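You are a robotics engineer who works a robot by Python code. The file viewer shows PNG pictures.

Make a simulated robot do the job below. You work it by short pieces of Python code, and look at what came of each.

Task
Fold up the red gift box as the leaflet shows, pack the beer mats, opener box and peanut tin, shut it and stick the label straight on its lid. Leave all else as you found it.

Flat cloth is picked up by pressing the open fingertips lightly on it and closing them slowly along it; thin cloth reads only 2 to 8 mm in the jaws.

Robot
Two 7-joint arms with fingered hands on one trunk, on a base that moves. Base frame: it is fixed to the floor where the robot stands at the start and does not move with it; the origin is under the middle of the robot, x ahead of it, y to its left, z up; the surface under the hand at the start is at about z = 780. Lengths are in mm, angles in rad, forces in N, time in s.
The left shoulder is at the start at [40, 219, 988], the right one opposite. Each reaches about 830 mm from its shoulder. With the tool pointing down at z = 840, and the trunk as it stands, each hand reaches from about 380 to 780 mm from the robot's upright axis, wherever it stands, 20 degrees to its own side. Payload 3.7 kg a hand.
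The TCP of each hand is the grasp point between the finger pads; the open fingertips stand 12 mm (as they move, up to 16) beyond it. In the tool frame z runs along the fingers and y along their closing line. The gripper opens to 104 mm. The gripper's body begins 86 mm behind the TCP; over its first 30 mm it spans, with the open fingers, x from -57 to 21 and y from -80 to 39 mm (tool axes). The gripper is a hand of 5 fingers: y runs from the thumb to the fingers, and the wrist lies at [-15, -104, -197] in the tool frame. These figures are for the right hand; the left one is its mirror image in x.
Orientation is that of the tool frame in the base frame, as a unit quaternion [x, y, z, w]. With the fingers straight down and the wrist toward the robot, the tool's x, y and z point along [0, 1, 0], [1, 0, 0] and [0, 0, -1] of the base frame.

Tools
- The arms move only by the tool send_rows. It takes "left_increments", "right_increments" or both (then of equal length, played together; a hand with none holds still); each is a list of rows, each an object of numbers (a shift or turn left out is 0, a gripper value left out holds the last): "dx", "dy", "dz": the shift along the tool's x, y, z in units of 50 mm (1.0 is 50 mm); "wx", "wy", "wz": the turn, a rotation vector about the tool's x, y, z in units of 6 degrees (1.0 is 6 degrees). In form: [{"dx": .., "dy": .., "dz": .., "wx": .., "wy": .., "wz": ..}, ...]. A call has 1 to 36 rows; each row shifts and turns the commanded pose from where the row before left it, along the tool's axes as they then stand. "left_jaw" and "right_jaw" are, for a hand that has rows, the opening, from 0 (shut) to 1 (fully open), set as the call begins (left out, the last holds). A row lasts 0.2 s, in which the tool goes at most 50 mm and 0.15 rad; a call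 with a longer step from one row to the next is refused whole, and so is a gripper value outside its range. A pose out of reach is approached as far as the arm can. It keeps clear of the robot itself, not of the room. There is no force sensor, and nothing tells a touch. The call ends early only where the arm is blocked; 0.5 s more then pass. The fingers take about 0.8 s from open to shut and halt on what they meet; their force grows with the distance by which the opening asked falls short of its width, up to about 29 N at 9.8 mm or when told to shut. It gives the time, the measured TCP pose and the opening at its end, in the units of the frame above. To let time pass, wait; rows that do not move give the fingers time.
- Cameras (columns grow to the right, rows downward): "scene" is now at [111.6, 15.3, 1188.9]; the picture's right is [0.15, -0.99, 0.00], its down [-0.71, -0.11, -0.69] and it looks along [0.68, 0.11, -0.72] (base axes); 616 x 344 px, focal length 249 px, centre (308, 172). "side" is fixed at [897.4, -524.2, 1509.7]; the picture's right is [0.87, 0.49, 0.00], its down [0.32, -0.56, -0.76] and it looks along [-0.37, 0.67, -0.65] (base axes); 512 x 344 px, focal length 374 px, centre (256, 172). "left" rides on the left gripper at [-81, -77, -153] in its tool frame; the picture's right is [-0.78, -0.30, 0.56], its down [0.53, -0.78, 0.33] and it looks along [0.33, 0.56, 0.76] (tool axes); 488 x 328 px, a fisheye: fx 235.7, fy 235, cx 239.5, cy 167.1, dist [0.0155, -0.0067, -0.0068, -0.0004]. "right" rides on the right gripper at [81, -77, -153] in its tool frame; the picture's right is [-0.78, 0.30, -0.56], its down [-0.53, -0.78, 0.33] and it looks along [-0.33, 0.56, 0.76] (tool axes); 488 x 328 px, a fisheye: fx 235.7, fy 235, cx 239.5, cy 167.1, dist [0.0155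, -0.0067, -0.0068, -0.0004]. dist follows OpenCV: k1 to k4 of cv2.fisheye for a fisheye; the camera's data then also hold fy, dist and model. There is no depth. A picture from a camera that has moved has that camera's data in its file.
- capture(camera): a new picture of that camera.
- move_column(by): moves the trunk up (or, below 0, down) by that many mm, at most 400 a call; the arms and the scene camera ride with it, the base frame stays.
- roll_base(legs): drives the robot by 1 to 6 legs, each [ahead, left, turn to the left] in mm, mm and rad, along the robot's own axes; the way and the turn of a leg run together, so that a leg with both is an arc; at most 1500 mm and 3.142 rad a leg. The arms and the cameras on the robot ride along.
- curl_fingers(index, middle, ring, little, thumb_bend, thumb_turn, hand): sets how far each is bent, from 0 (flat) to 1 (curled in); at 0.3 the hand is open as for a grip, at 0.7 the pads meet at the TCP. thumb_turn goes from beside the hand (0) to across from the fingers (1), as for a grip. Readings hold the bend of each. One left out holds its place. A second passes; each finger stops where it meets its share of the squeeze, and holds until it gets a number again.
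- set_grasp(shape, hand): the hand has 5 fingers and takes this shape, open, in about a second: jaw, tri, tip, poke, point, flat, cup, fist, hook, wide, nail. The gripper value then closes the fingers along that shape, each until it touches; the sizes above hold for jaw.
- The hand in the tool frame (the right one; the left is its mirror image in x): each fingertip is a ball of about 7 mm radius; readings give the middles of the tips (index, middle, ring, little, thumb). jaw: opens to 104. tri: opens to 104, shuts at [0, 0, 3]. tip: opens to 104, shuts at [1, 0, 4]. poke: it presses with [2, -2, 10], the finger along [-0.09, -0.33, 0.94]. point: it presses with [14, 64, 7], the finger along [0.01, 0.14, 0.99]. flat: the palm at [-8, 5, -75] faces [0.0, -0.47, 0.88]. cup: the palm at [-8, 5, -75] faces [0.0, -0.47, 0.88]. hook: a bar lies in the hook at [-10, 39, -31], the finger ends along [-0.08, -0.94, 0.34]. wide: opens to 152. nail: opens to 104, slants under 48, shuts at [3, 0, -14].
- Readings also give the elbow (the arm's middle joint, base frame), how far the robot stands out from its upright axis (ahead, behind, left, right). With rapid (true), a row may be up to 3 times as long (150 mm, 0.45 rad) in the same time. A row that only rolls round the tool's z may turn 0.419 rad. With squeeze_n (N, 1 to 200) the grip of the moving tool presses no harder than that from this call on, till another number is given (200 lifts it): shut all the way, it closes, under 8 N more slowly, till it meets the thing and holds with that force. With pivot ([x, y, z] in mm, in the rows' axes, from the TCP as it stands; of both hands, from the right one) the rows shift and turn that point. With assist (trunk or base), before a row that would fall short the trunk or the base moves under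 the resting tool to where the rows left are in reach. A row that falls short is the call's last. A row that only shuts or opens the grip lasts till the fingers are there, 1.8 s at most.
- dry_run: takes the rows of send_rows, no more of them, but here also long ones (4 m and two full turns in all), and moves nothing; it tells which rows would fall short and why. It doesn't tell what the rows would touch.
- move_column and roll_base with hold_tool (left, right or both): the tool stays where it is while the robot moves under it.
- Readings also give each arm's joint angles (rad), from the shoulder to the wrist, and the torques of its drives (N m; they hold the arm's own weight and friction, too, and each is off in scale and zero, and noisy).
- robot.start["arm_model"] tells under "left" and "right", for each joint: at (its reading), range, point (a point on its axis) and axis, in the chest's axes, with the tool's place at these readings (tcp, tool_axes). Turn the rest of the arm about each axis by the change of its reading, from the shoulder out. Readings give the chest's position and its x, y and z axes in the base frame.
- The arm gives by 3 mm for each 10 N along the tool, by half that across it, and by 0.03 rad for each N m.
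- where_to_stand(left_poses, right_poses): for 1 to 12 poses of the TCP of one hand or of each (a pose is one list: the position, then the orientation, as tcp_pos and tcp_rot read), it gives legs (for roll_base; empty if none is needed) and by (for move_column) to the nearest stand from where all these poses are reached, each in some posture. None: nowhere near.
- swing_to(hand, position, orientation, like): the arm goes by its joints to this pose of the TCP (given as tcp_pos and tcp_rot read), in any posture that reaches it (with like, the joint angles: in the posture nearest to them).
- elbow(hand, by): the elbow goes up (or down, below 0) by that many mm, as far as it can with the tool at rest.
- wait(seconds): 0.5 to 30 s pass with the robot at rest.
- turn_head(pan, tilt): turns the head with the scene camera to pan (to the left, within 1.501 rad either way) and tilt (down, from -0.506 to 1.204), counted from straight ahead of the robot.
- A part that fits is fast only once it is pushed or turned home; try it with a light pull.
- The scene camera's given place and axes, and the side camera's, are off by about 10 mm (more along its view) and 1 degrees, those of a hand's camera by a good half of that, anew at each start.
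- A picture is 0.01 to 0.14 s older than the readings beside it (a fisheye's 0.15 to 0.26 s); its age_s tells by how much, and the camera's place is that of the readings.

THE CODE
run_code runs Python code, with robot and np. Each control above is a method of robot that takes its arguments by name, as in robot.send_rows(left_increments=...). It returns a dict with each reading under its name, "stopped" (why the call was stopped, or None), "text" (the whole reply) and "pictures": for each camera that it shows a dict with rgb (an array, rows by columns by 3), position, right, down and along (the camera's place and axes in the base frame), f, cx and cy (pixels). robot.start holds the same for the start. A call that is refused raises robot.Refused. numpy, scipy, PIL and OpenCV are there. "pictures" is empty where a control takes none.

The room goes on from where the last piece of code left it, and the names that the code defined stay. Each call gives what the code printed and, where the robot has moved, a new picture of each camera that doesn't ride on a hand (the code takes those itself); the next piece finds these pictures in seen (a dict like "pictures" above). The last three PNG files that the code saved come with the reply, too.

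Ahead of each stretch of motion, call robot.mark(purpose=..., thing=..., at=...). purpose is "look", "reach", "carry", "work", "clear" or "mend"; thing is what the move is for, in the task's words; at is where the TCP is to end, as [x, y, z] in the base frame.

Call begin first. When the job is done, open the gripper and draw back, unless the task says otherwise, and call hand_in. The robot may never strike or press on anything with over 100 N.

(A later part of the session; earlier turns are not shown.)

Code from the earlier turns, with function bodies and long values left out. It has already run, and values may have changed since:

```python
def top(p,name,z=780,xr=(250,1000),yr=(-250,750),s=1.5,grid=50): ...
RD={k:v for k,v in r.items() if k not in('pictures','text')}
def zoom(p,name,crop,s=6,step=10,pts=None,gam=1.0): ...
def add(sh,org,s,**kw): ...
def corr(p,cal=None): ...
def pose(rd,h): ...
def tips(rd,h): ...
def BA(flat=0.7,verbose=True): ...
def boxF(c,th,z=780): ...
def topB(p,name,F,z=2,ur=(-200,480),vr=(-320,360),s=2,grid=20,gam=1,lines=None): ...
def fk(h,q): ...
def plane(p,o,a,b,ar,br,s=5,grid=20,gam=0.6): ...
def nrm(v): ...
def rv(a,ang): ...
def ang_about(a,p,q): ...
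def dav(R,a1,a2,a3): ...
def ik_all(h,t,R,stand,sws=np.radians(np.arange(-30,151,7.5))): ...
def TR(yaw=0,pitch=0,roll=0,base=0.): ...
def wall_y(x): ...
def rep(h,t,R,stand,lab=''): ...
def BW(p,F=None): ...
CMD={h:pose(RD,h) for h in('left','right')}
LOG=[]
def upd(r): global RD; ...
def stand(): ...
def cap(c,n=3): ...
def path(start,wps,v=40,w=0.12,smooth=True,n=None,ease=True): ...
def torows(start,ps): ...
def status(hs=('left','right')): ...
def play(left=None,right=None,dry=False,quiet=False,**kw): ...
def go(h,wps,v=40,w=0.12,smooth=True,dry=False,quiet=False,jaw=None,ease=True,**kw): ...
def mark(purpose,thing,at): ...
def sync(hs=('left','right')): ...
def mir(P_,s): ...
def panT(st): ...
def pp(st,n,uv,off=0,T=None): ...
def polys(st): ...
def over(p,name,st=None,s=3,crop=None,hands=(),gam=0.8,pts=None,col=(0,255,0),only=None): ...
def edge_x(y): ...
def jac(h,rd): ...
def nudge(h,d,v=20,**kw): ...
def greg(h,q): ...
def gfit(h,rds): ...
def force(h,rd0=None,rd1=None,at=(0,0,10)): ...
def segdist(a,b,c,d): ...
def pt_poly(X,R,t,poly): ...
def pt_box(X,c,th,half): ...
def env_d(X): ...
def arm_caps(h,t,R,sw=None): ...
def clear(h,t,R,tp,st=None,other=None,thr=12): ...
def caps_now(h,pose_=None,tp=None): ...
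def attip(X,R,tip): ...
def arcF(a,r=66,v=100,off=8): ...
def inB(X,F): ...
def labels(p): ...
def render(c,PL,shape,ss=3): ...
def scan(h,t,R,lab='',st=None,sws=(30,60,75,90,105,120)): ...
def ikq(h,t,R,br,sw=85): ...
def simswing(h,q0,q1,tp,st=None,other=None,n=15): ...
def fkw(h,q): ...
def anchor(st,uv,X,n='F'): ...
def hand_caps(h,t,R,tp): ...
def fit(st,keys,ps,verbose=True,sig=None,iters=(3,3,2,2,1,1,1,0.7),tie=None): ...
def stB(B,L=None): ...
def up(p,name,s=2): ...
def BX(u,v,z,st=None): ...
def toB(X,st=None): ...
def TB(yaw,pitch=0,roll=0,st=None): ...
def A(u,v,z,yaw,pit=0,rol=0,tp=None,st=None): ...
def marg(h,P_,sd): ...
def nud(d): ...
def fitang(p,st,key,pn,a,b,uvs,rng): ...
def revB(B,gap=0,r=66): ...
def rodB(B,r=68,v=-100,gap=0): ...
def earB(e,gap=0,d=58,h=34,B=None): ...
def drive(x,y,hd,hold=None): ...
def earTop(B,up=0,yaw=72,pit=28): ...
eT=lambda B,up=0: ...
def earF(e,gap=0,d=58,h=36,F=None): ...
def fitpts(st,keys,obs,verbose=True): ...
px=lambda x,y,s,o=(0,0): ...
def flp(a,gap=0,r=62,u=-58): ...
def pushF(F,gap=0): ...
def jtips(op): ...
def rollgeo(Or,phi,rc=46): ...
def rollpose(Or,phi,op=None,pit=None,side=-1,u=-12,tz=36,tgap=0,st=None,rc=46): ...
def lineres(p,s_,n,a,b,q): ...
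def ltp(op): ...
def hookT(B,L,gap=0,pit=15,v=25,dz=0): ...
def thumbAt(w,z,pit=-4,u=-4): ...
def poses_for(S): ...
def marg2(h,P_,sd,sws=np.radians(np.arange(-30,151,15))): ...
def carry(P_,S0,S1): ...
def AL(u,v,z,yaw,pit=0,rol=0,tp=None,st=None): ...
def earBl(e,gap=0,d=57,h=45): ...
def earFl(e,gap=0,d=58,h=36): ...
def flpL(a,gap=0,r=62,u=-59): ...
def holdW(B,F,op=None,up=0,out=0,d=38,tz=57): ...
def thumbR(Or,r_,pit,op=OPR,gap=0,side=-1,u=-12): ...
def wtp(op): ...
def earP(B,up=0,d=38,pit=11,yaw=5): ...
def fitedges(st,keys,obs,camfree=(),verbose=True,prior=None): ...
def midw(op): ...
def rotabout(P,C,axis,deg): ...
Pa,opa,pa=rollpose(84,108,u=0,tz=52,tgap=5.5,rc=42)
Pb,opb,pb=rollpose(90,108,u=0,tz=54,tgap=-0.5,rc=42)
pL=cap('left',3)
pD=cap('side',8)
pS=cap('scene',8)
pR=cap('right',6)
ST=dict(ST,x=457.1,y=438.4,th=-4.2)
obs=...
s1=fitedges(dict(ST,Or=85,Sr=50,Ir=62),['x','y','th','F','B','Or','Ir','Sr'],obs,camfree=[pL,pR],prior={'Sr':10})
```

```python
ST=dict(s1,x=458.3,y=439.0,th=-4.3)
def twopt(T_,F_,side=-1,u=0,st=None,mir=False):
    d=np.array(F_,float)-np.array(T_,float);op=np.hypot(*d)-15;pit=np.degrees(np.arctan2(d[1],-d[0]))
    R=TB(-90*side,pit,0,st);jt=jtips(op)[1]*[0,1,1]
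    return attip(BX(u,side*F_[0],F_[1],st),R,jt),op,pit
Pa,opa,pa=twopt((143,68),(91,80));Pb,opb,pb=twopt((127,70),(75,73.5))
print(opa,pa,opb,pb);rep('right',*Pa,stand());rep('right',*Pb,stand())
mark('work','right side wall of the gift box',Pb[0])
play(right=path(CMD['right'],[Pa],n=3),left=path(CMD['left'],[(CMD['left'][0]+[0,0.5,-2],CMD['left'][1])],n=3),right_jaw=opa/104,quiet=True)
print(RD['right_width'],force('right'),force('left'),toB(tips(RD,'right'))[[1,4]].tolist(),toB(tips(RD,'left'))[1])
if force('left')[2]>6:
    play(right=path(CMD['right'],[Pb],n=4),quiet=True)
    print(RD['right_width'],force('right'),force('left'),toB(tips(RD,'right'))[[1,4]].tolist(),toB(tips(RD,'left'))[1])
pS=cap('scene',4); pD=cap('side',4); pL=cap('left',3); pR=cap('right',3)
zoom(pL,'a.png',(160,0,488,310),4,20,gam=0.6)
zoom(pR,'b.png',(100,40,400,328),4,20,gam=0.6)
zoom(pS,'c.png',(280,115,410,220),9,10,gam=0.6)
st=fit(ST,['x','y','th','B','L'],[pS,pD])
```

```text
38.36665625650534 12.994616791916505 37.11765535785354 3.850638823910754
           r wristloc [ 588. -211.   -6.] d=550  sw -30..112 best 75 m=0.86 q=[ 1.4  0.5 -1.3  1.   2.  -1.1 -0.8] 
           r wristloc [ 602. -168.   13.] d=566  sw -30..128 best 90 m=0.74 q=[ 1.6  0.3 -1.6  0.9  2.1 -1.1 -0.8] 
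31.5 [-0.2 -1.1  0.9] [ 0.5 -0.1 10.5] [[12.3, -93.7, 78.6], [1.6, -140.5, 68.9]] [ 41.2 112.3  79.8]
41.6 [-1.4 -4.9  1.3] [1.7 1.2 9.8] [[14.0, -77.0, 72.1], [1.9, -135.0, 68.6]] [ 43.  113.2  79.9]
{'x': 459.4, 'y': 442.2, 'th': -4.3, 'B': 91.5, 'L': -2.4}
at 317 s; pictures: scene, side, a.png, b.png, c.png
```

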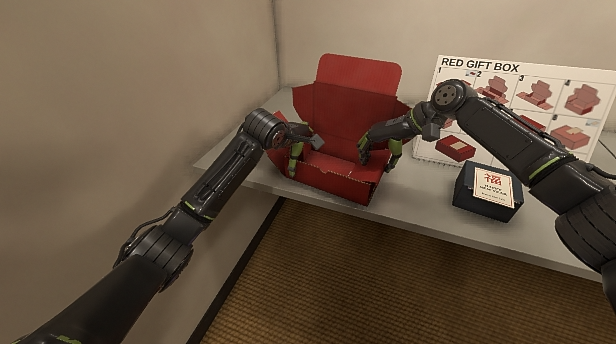

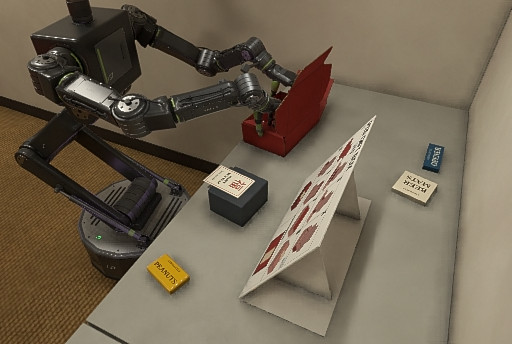

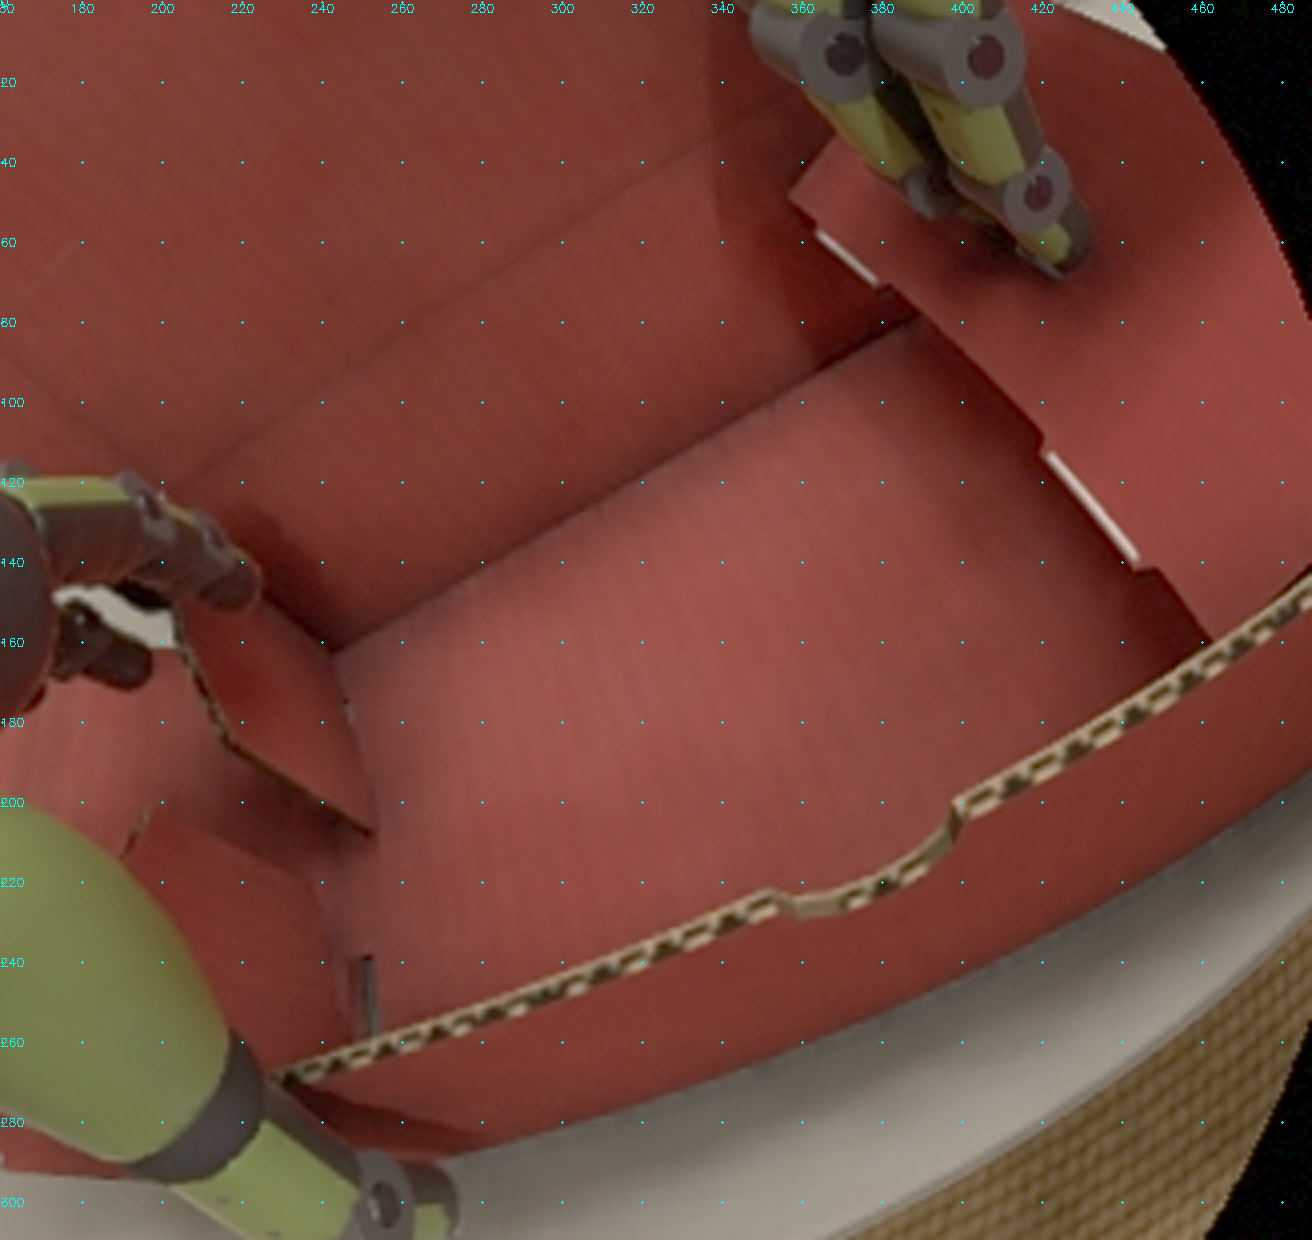

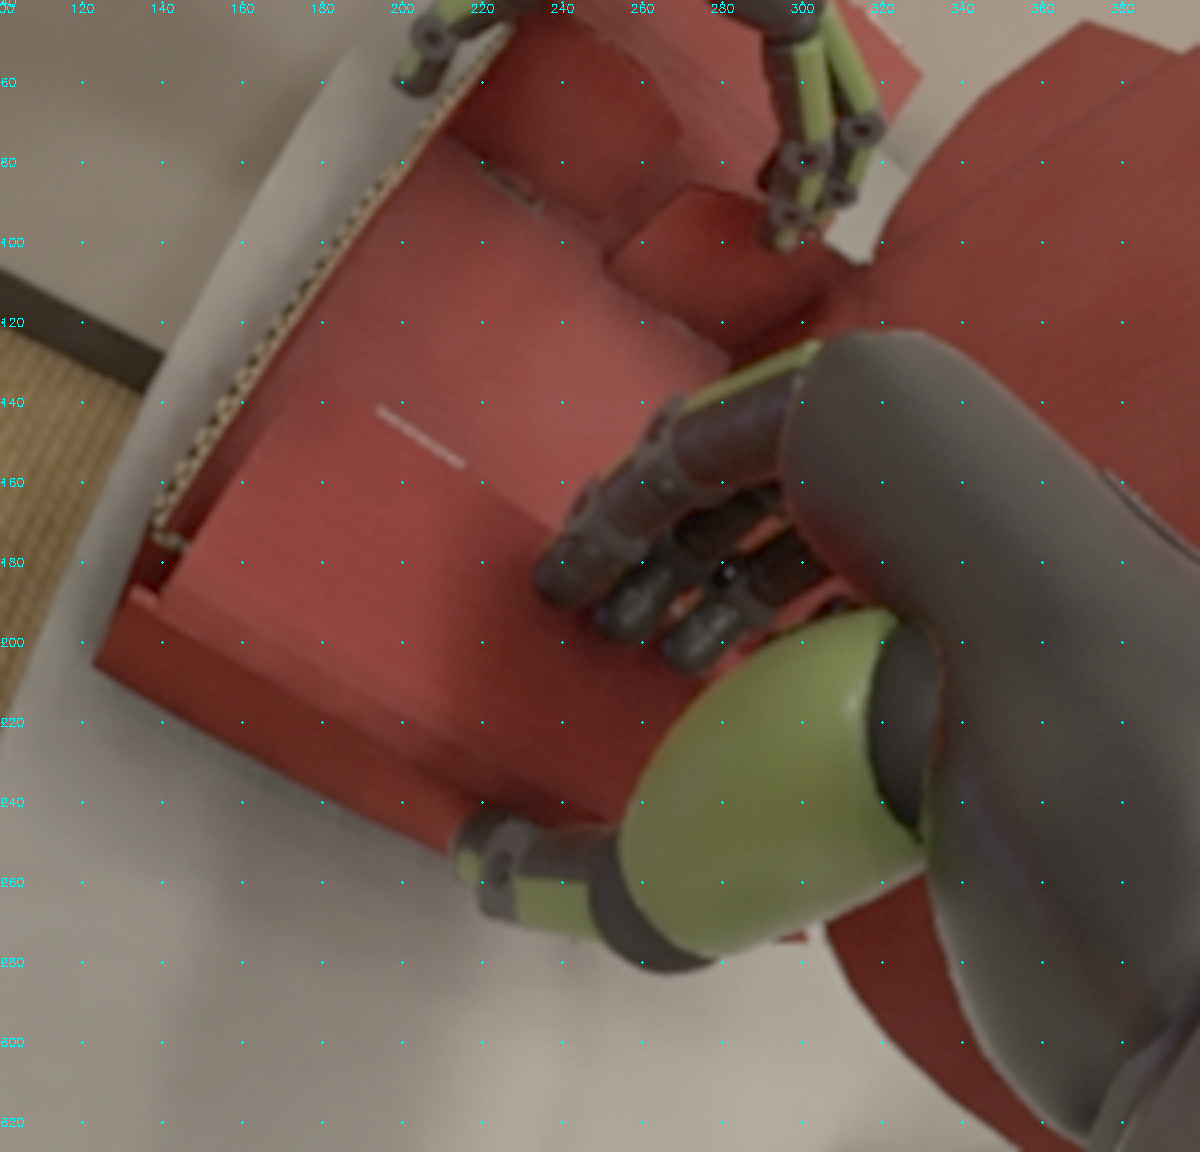

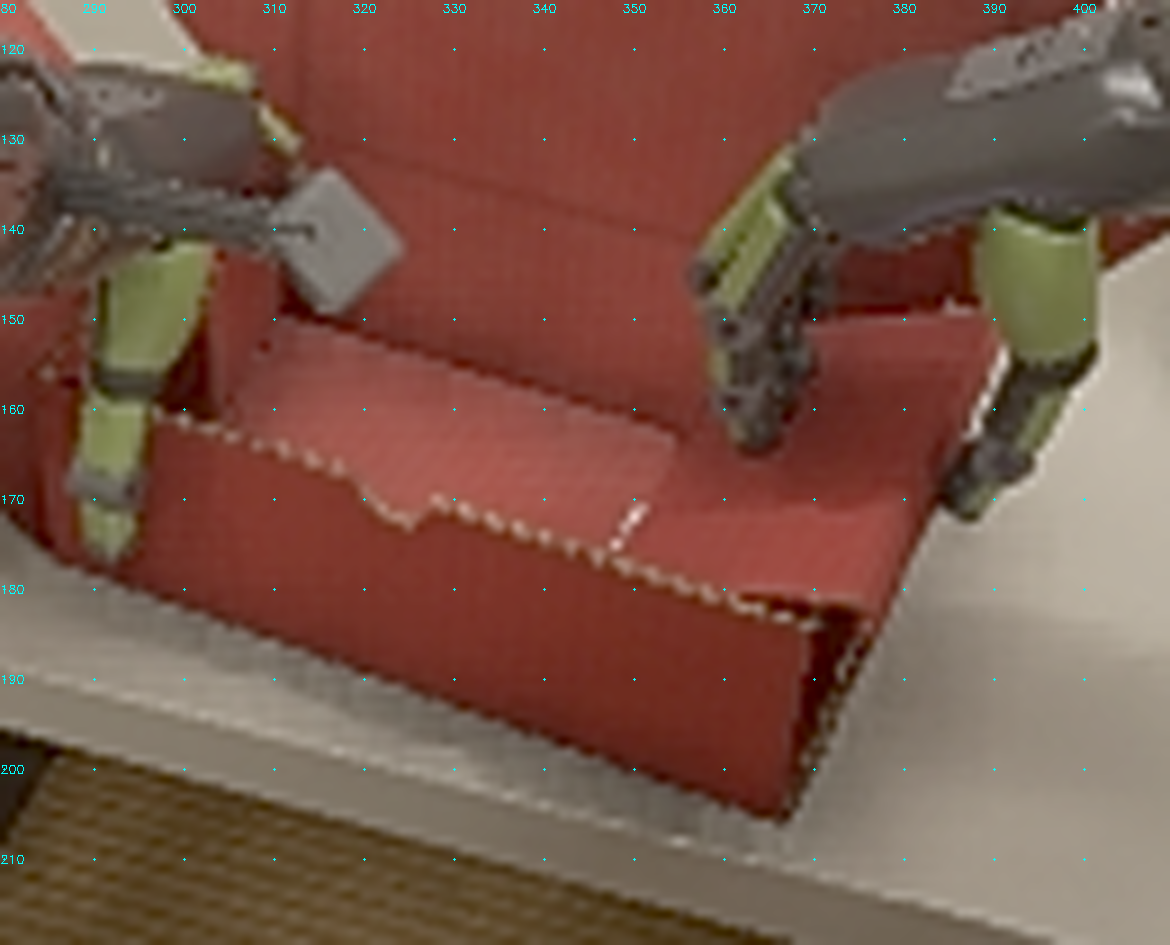

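```python
ST=dict(ST,x=459.8,y=440.5,th=-4.3);ub=panT(ST)['bot'][0][:,0];vb=panT(ST)['bot'][0][:,1]
Pc=rotabout(CMD['right'],CMD['right'][0]+CMD['right'][1]@jtips(38)[4],ub,15)
print(toB(Pc[0]+jtips(38)@Pc[1].T).tolist())
play(right=path(CMD['right'],[Pc],n=4),quiet=True)
print(RD['right_width'],force('right'),force('left'),toB(tips(RD,'right'))[[1,4]].tolist(),toB(tips(RD,'left'))[1])
pS=cap('scene',4); pD=cap('side',4); pL=cap('left',3); pR=cap('right',3)
zoom(pL,'a.png',(160,0,488,310),4,20,gam=0.6)
zoom(pR,'b.png',(100,40,400,328),4,20,gam=0.6)
zoom(pS,'c.png',(280,115,410,220),9,10,gam=0.6)
st=fit(ST,['x','y','th','B','L'],[pS,pD])
```

```text
[[-7.4, -78.7, 87.5], [9.6, -78.6, 87.1], [26.0, -79.0, 91.2], [41.0, -83.6, 105.0], [-1.4, -129.1, 71.1]]
38.9 [-1.  -4.  -0.3] [3.2 1.8 8.9] [[11.8, -81.1, 85.8], [0.7, -130.4, 71.3]] [ 42.1 115.   78.2]
{'x': 462.1, 'y': 449.1, 'th': -3.9, 'B': 90.5, 'L': -0.0}
at 318 s; pictures: scene, side, a.png, b.png, c.png
```

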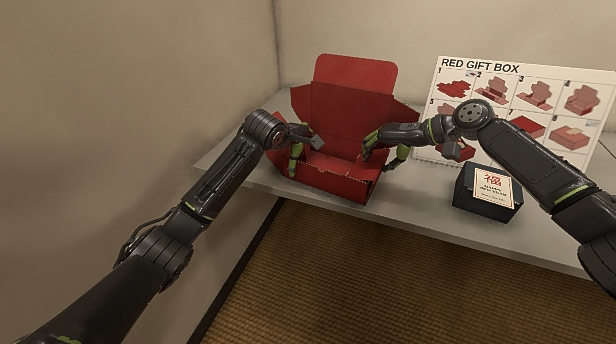

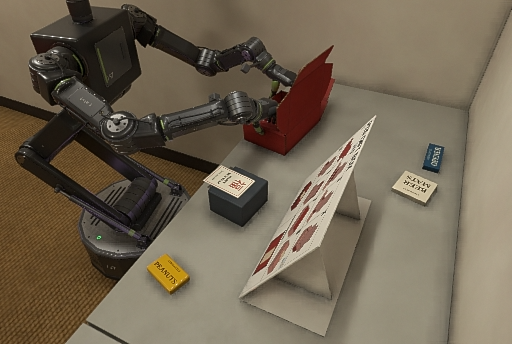

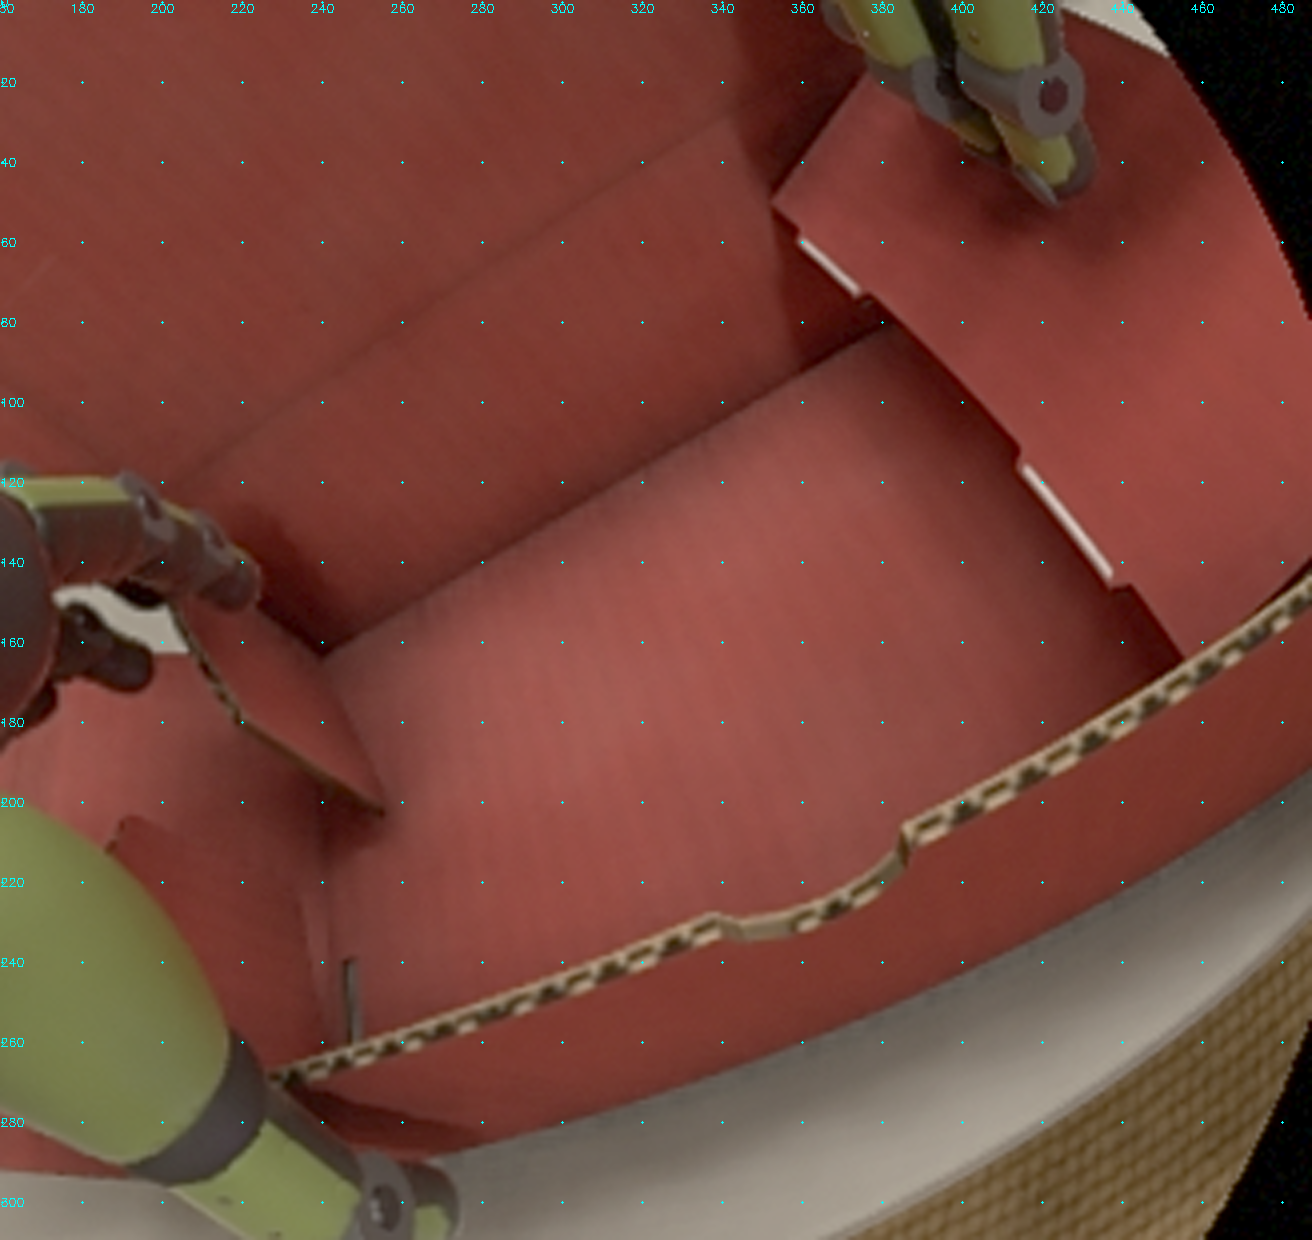

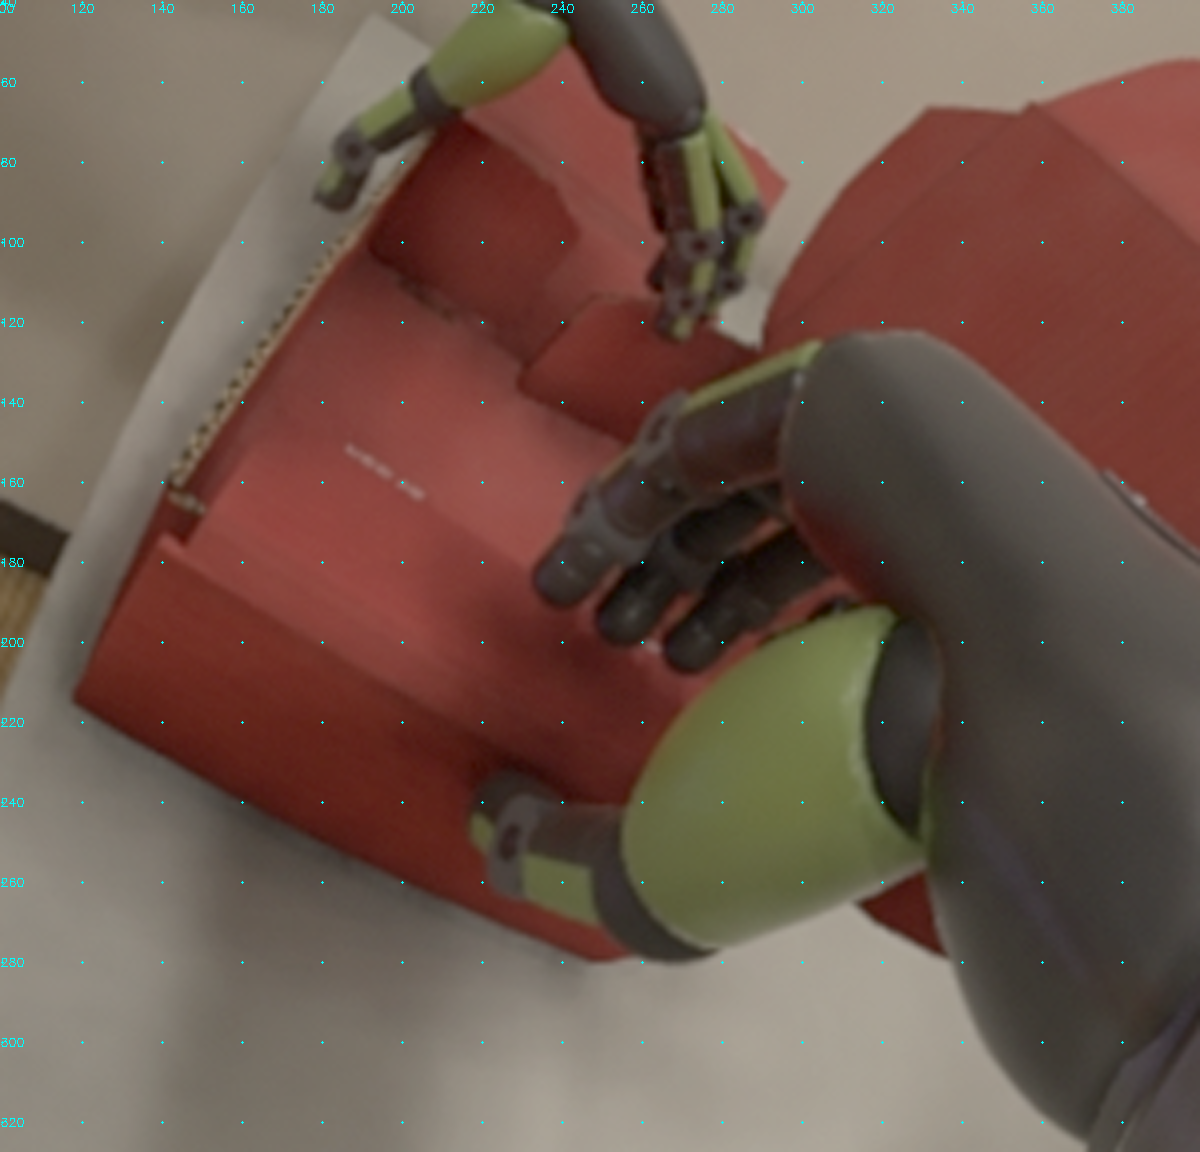

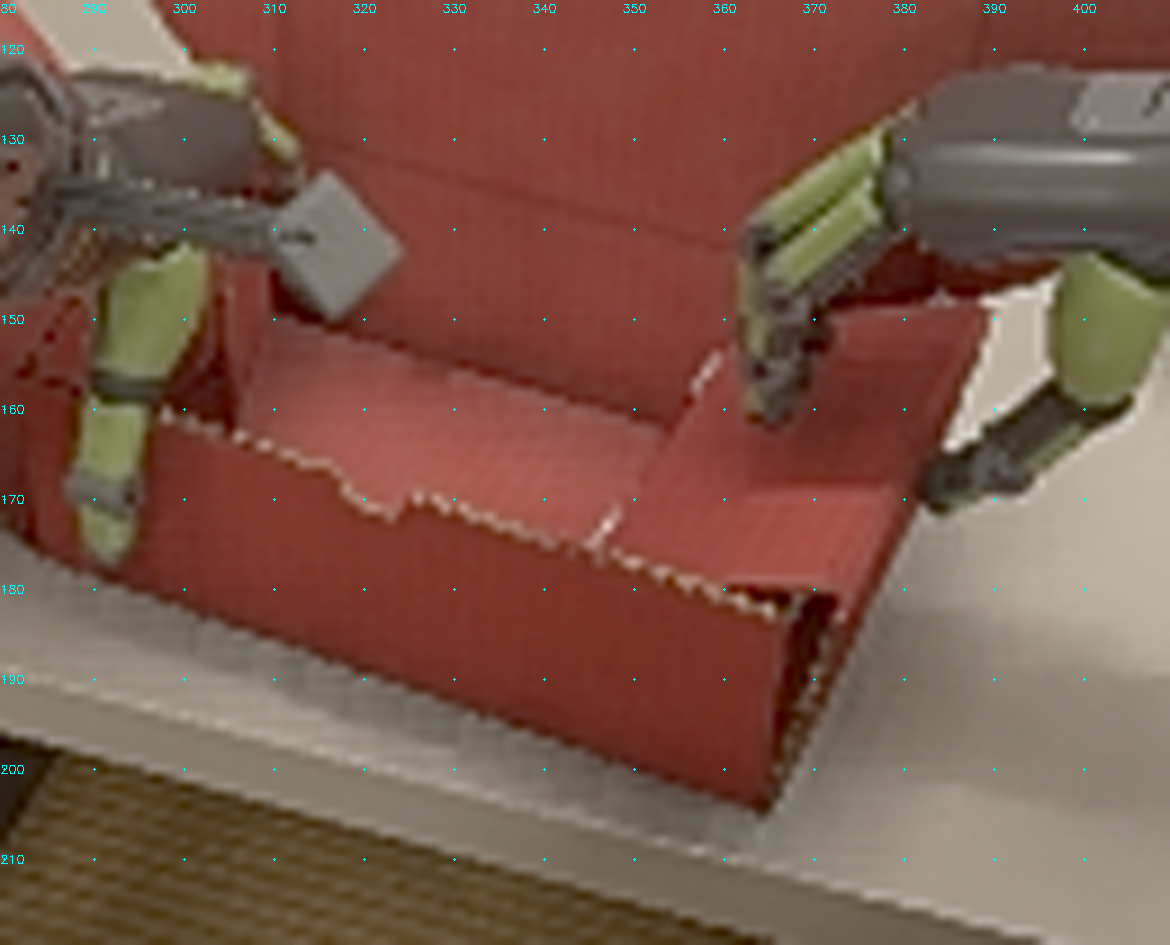

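```python
for r_ in LOG:
    if 150<r_['time']<240 and r_['right_shape'] in('jaw','fingers'):
        t,R=pose(r_,'right');tp=tips(r_,'right')
        if t[2]<900: print(r_['time'],r_['right_width'],'th',np.round(tp[4]-[0,0,781.5]).tolist(),'mid',np.round(tp[1]-[0,0,781.5]).tolist(),'F',force('right',None,r_).tolist(),'L',force('left',None,r_).tolist(),np.round(r_['left_tcp_pos']).tolist())
```

```text
151.1 46.7 th [526.0, 352.0, 68.0] mid [560.0, 308.0, 62.0] F [-0.2, 0.1, 0.2] L [0.2, -0.2, 0.5] [328.0, 524.0, 788.0]
153.6 46.7 th [483.0, 262.0, 37.0] mid [514.0, 215.0, 36.0] F [0.5, -0.3, 0.7] L [-1.8, 1.1, 15.9] [319.0, 522.0, 788.0]
155.9 51.5 th [404.0, 351.0, 48.0] mid [420.0, 298.0, 52.0] F [-0.1, -0.4, 0.1] L [-1.9, 1.3, 15.7] [319.0, 522.0, 788.0]
157.9 46.7 th [407.0, 297.0, 49.0] mid [428.0, 245.0, 52.0] F [0.1, -0.6, 0.8] L [5.1, 0.5, 12.3] [322.0, 522.0, 789.0]
161.0 45.6 th [399.0, 336.0, 57.0] mid [398.0, 281.0, 42.0] F [-1.4, -0.9, 4.1] L [6.8, -0.2, 13.0] [322.0, 520.0, 789.0]
163.0 47.0 th [398.0, 326.0, 85.0] mid [397.0, 271.0, 73.0] F [-0.5, -0.2, 0.8] L [5.1, -0.1, 14.1] [321.0, 520.0, 789.0]
166.6 46.4 th [398.0, 323.0, 85.0] mid [397.0, 268.0, 73.0] F [0.0, 0.4, 0.3] L [-0.0, 0.3, 13.8] [322.0, 521.0, 789.0]
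169.6 46.3 th [266.0, 287.0, 40.0] mid [264.0, 230.0, 42.0] F [-0.3, -0.8, 1.2] L [-1.9, -0.3, 14.3] [324.0, 521.0, 789.0]
172.8 47.1 th [361.0, 354.0, 38.0] mid [383.0, 302.0, 40.0] F [0.8, -0.3, 0.5] L [4.6, -0.3, 13.3] [326.0, 520.0, 788.0]
174.5 47.2 th [345.0, 300.0, 44.0] mid [357.0, 245.0, 46.0] F [0.2, -0.1, 1.0] L [7.3, 0.0, 12.5] [327.0, 522.0, 788.0]
177.4 48.9 th [272.0, 369.0, 44.0] mid [254.0, 318.0, 29.0] F [-4.8, -1.2, -1.1] L [6.6, -0.1, 12.9] [326.0, 521.0, 789.0]
179.5 45.7 th [285.0, 311.0, -47.0] mid [252.0, 273.0, -70.0] F [-0.7, 0.8, -0.3] L [5.6, -0.3, 13.3] [326.0, 521.0, 789.0]
181.8 41.9 th [286.0, 350.0, 47.0] mid [257.0, 305.0, 30.0] F [-0.7, -1.4, 0.7] L [4.0, 0.3, 13.8] [326.0, 522.0, 789.0]
185.0 46.2 th [357.0, 225.0, 126.0] mid [377.0, 179.0, 100.0] F [-1.2, -3.5, 1.6] L [3.7, 0.5, 13.3] [326.0, 522.0, 789.0]
185.9 94.2 th [366.0, 171.0, 42.0] mid [386.0, 257.0, 104.0] F [-0.4, -1.5, 0.5] L [3.0, 0.3, 13.1] [326.0, 522.0, 789.0]
187.5 66.7 th [381.0, 230.0, 32.0] mid [393.0, 291.0, 82.0] F [-0.5, -1.1, 0.2] L [2.5, 0.5, 14.0] [326.0, 522.0, 789.0]
190.3 66.9 th [386.0, 368.0, 63.0] mid [398.0, 428.0, 115.0] F [-0.6, -4.4, 2.4] L [2.0, 0.3, 14.2] [326.0, 522.0, 789.0]
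191.2 68.6 th [385.0, 377.0, 41.0] mid [399.0, 442.0, 93.0] F [-0.6, -2.8, 4.0] L [2.4, 0.5, 13.9] [325.0, 521.0, 788.0]
192.1 58.8 th [385.0, 381.0, 39.0] mid [398.0, 441.0, 82.0] F [-2.1, -6.6, 6.5] L [2.3, 0.4, 13.6] [325.0, 521.0, 788.0]
193.0 54.8 th [387.0, 379.0, 37.0] mid [400.0, 443.0, 68.0] F [-1.2, -3.9, 6.5] L [2.4, -0.0, 13.5] [325.0, 521.0, 788.0]
194.0 50.4 th [388.0, 379.0, 42.0] mid [401.0, 441.0, 62.0] F [-1.2, -3.0, 9.8] L [3.3, -0.3, 12.9] [325.0, 521.0, 788.0]
195.3 67.6 th [386.0, 374.0, 37.0] mid [399.0, 438.0, 87.0] F [-0.1, -0.6, -0.3] L [2.7, 0.0, 14.4] [325.0, 521.0, 789.0]
196.5 54.0 th [387.0, 380.0, 40.0] mid [399.0, 437.0, 79.0] F [-0.2, -8.1, 4.6] L [2.3, 0.4, 13.7] [326.0, 522.0, 789.0]
197.6 55.3 th [387.0, 385.0, 37.0] mid [399.0, 443.0, 78.0] F [0.4, -0.7, 1.5] L [-0.2, -0.0, 0.5] [323.0, 526.0, 873.0]
200.0 54.6 th [386.0, 383.0, 37.0] mid [398.0, 440.0, 77.0] F [0.2, -1.5, 1.9] L [6.6, 0.3, 15.6] [527.0, 518.0, 1062.0]
201.6 54.4 th [387.0, 384.0, 37.0] mid [398.0, 440.0, 77.0] F [-0.4, -1.2, 1.4] L [0.7, -0.4, 2.7] [528.0, 520.0, 1061.0]
202.8 54.4 th [387.0, 384.0, 37.0] mid [398.0, 440.0, 77.0] F [-0.6, -2.3, 1.8] L [1.8, -0.3, 4.2] [498.0, 520.0, 1067.0]
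203.7 46.3 th [385.0, 389.0, 38.0] mid [397.0, 444.0, 63.0] F [-1.5, -4.0, 2.4] L [1.1, 0.4, 3.8] [496.0, 520.0, 1066.0]
204.6 40.9 th [385.0, 388.0, 40.0] mid [397.0, 439.0, 54.0] F [-0.7, -3.1, 2.3] L [0.9, 0.1, 4.6] [496.0, 520.0, 1066.0]
205.7 32.7 th [384.0, 392.0, 39.0] mid [397.0, 433.0, 46.0] F [-1.2, -5.0, 6.2] L [1.1, 0.7, 3.5] [497.0, 520.0, 1066.0]
206.7 27.3 th [385.0, 392.0, 41.0] mid [397.0, 430.0, 42.0] F [-1.0, 0.8, 10.8] L [0.4, -0.4, 3.7] [496.0, 520.0, 1066.0]
207.8 24.7 th [385.0, 392.0, 42.0] mid [398.0, 430.0, 41.0] F [-1.0, 2.2, 5.9] L [1.1, -0.7, 2.9] [497.0, 520.0, 1066.0]
208.9 23.3 th [386.0, 388.0, 41.0] mid [398.0, 425.0, 41.0] F [-0.8, 1.0, 10.9] L [0.4, -0.3, -0.4] [498.0, 521.0, 1064.0]
209.9 23.1 th [386.0, 387.0, 41.0] mid [399.0, 424.0, 42.0] F [-0.7, 2.4, 11.6] L [-0.0, -0.0, 0.3] [498.0, 521.0, 1064.0]
211.5 46.8 th [388.0, 391.0, 44.0] mid [403.0, 448.0, 40.0] F [0.1, -0.9, 0.1] L [0.3, -0.2, -0.1] [498.0, 522.0, 1063.0]
213.6 44.9 th [391.0, 399.0, 87.0] mid [405.0, 458.0, 83.0] F [0.2, -2.1, 2.1] L [-0.3, -0.0, 0.2] [498.0, 522.0, 1063.0]
231.2 104.0 th [293.0, 383.0, 14.0] mid [410.0, 400.0, 19.0] F [-1.0, -0.3, 1.1] L [0.1, -0.1, -0.0] [452.0, 628.0, 821.0]
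232.6 102.8 th [295.0, 384.0, -0.0] mid [412.0, 400.0, 9.0] F [-0.6, -1.2, 16.2] L [-0.1, -0.2, 0.0] [449.0, 627.0, 823.0]
235.7 103.9 th [294.0, 383.0, -2.0] mid [413.0, 400.0, 9.0] F [-1.4, -2.7, 17.8] L [-0.8, 0.7, 0.4] [403.0, 533.0, 820.0]
237.9 103.9 th [295.0, 383.0, -0.0] mid [414.0, 401.0, 9.0] F [2.0, -0.3, 17.0] L [-0.1, 0.0, 0.6] [394.0, 592.0, 824.0]
239.6 103.9 th [296.0, 383.0, -0.0] mid [414.0, 400.0, 9.0] F [3.6, -0.0, 16.3] L [-0.2, -0.1, 1.2] [258.0, 684.0, 805.0]
at 318 s; pictures: none, as the robot has not moved
```

```python
ST=dict(ST,x=462.4,y=447.3,th=-3.9);ub=panT(ST)['bot'][0][:,0];vb=panT(ST)['bot'][0][:,1]
P1_,o1,p1=twopt((134,69),(82,58.5),u=-2);P2_,o2,p2=twopt((126,69),(75,54),u=-2);print(o1,p1,o2,p2)
oth=caps_now('left',pose(RD,'left'),RD['left_fingertips'])
for P in(P1_,P2_): rep('right',*P,stand());print(clear('right',*P,jtips(38),ST,oth))
mark('work','right side wall of the gift box',P2_[0])
play(right=path(CMD['right'],[P1_],n=5),left=path(CMD['left'],[(CMD['left'][0]+vb*7+ub*1,CMD['left'][1])],n=5),quiet=True)
print(RD['right_width'],force('right'),force('left'),toB(tips(RD,'right'))[[1,4]].tolist(),toB(tips(RD,'left'))[1])
if force('left')[2]>5 and force('right')[2]<16:
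    play(right=path(CMD['right'],[P2_],n=3),quiet=True)
    print(RD['right_width'],force('right'),force('left'),toB(tips(RD,'right'))[[1,4]].tolist(),toB(tips(RD,'left'))[1])
pS=cap('scene',4); pD=cap('side',4); pL=cap('left',3); pR=cap('right',3)
zoom(pL,'a.png',(160,0,488,310),4,20,gam=0.6)
zoom(pR,'b.png',(100,40,400,328),4,20,gam=0.6)
zoom(pS,'c.png',(275,115,405,220),9,10,gam=0.6)
st=fit(ST,['x','y','th','B','L'],[pS,pD])
```

```text
38.049505181481194 -11.415839524407016 38.16013544000805 -16.389540334034784
           r wristloc [ 623. -115.   25.] d=594  sw -30..142 best 90 m=0.51 q=[ 1.6  0.1 -1.6  0.6  1.9 -1.3 -0.8] 
f2/Ir:-8 f1/Ir:-7 f0/Ir:-7 ft/Or:-5 ft/Sr:-5 ft/Ir:-1 f3/Ir:2
           r wristloc [631. -90.  28.] d=607  sw -30..142 best 60 m=0.32 q=[ 1.5 -0.1 -1.   0.4  1.3 -1.5 -0.9] 
ft/Ir:-9 ft/Sr:-8 f0/Ir:-7 f1/Ir:-7 f2/Ir:-6 ft/Or:-6 f3/Ir:-1
40.7 [-2.2 -0.3  8.1] [1.5 0.8 8.8] [[10.7, -82.0, 62.7], [-0.4, -136.5, 72.5]] [ 39.8 111.1  78.6]
38.9 [-2.6 -4.5 12.3] [2.3 1.  8.8] [[10.9, -75.9, 60.1], [-0.5, -132.2, 74.0]] [ 39.9 110.8  79. ]
{'x': 462.5, 'y': 452.5, 'th': -4.7, 'B': 90.3, 'L': -11.6}
at 323 s; pictures: scene, side, a.png, b.png, c.png
```

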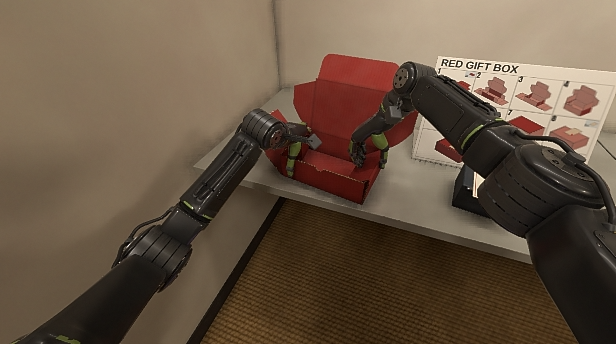

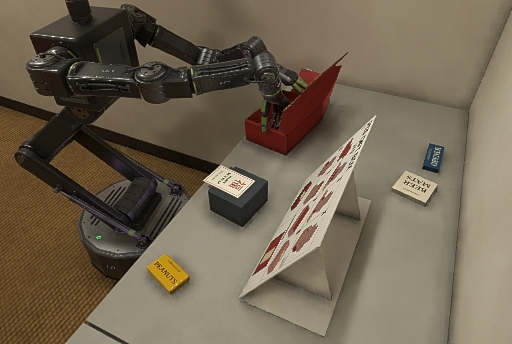

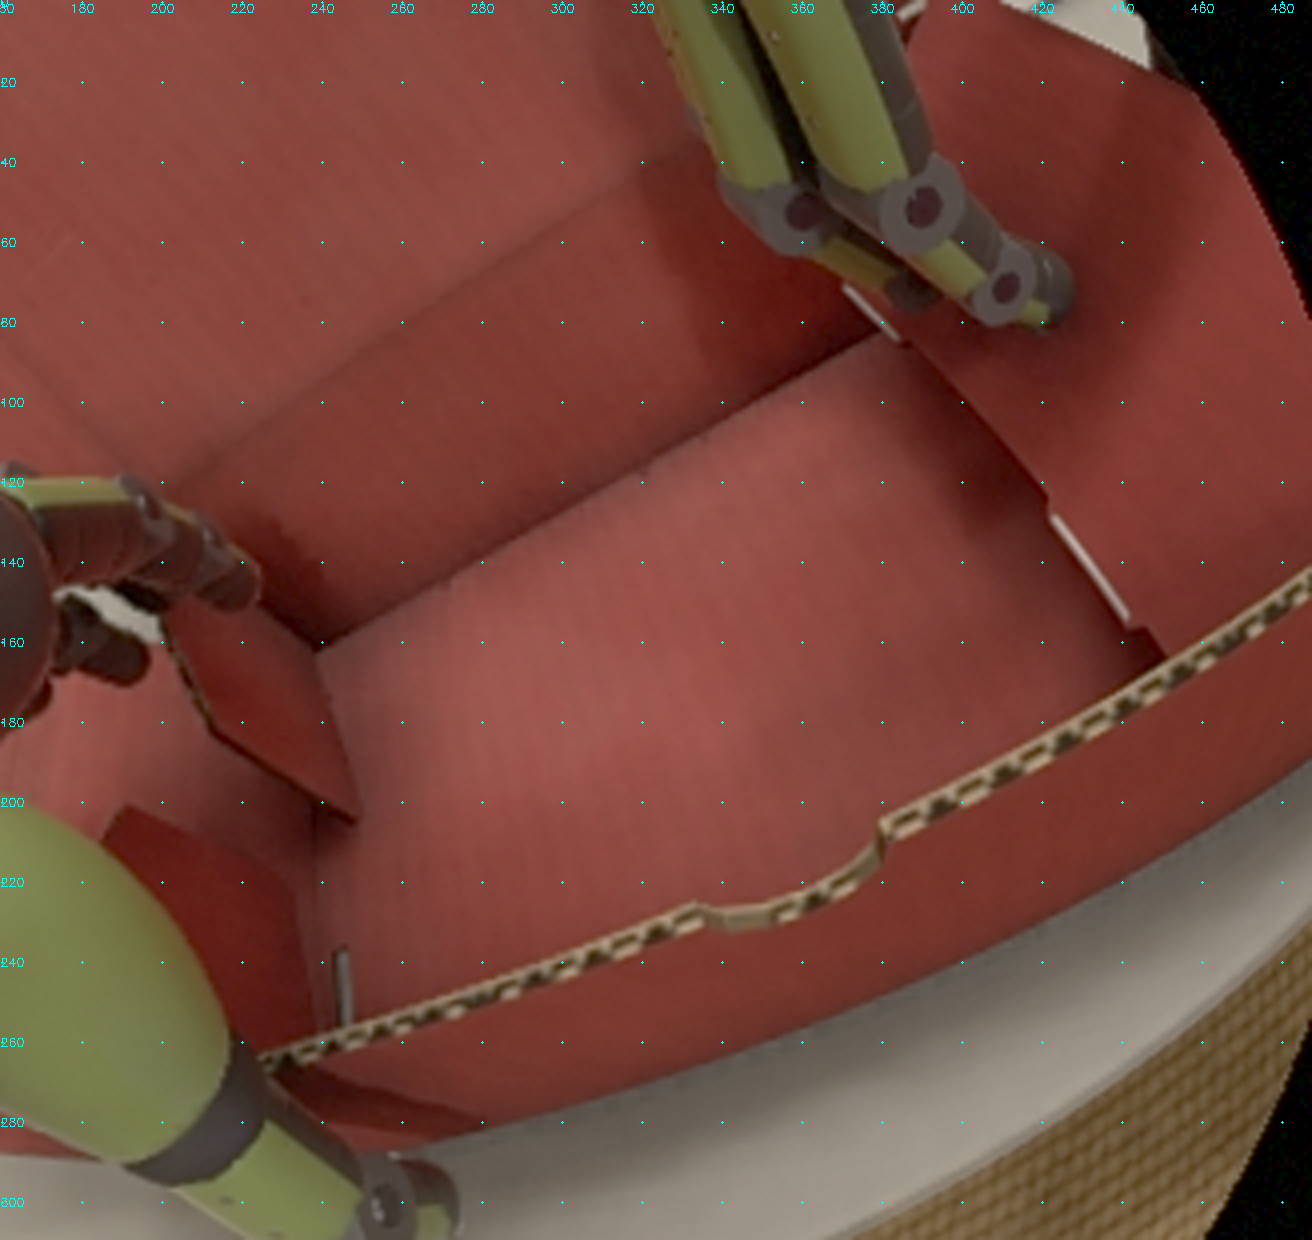

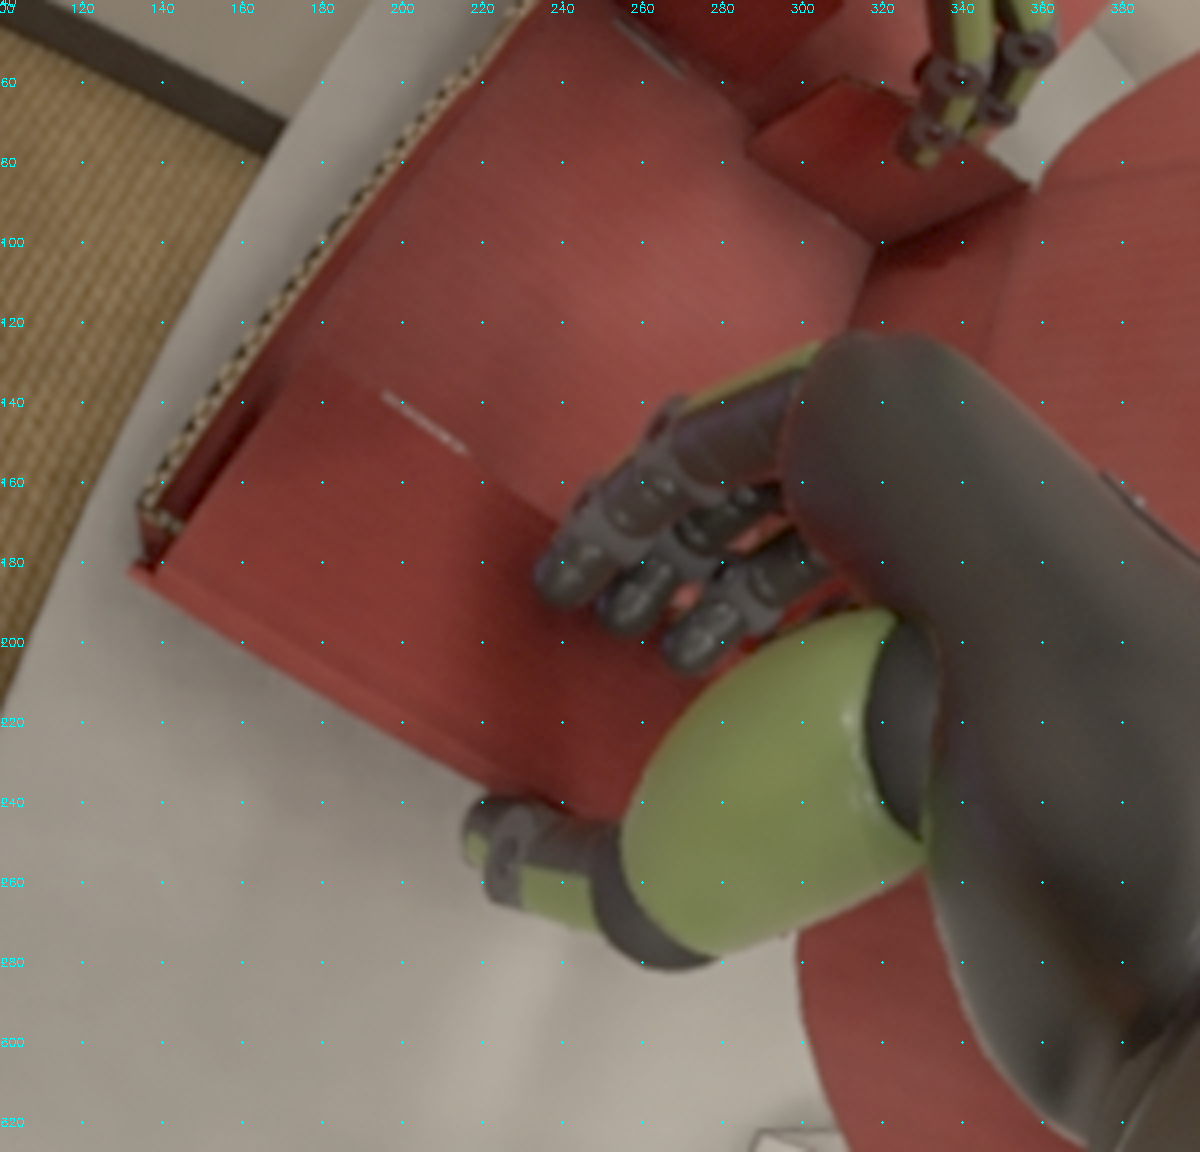

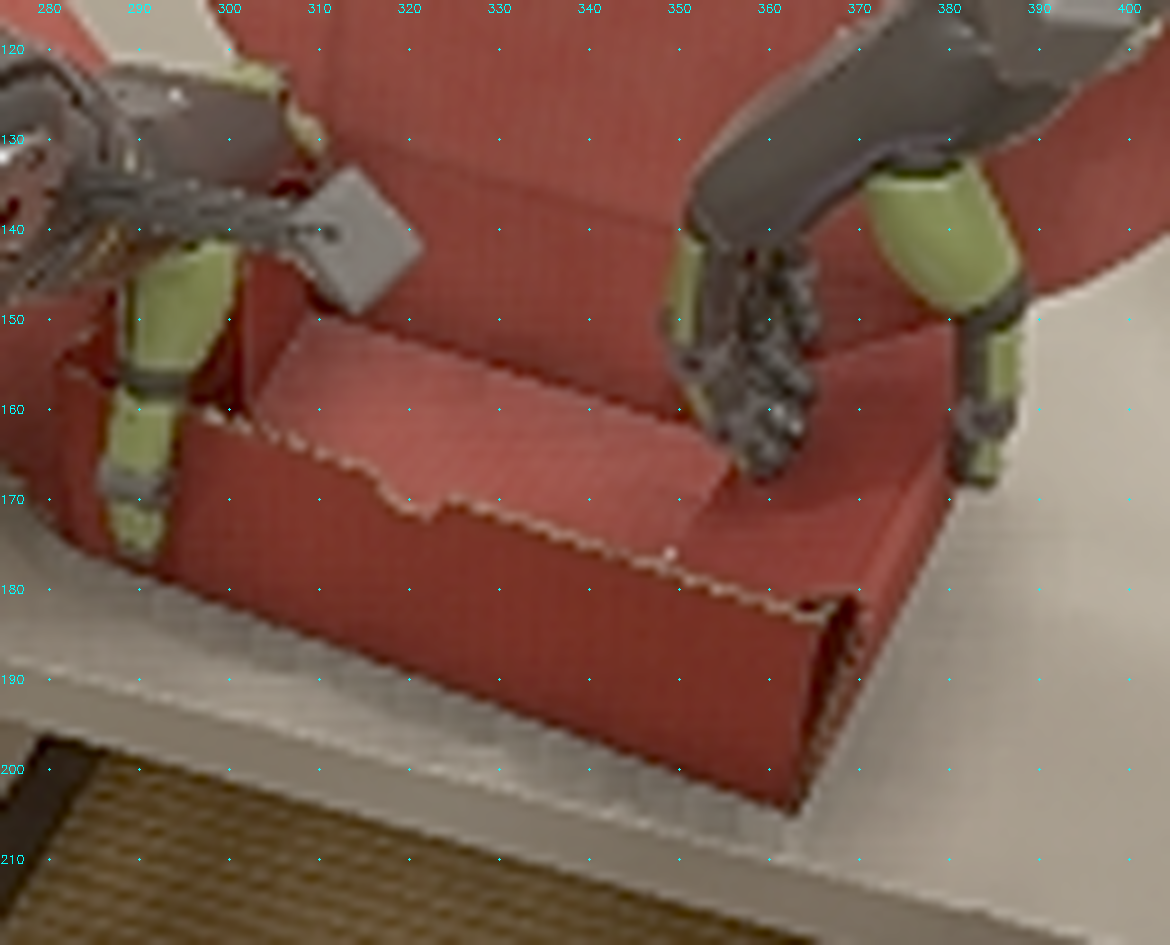

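```python
over(pD,'a.png',None,8,(215,40,360,165),gam=0.6,hands=('right',))
zoom(pS,'b.png',(290,45,470,210),6,0,gam=0.6)
t,R=pose(RD,'right');print(toB(t+R@np.array([-15,-104,-197])),toB(RD['right_elbow']));status()
```

```text
[  13.  -148.5  287.1] [-214.4 -328.6  259.9]
left [437.7 540.1 834.5] err [ 1.6 -0.7  7.1] [ 0.2 -1.6  0.1] w 125.6 elbow [35.7, 619.0, 865.7] q [0.915, 0.358, -0.572, 1.475, 0.463, -1.239, 0.34] tau [9.85, 1.26, 1.31, 1.45, 0.38, -0.77, -0.04]
right [455.3 348.9 851.8] err [ 1.7 -0.1  4.8] [ 1.1 -0.6 -0.1] w 38.9 elbow [225.8, 135.3, 1042.6] q [1.585, -0.005, -1.374, 0.429, 1.672, -1.405, -0.841] tau [13.4, -2.47, 2.99, 1.69, 0.13, 1.14, 0.12]
t 321.1 wallgap 234 chest [-170.3, 240.7, 1037.3]
at 323 s; pictures: a.png, b.png
```

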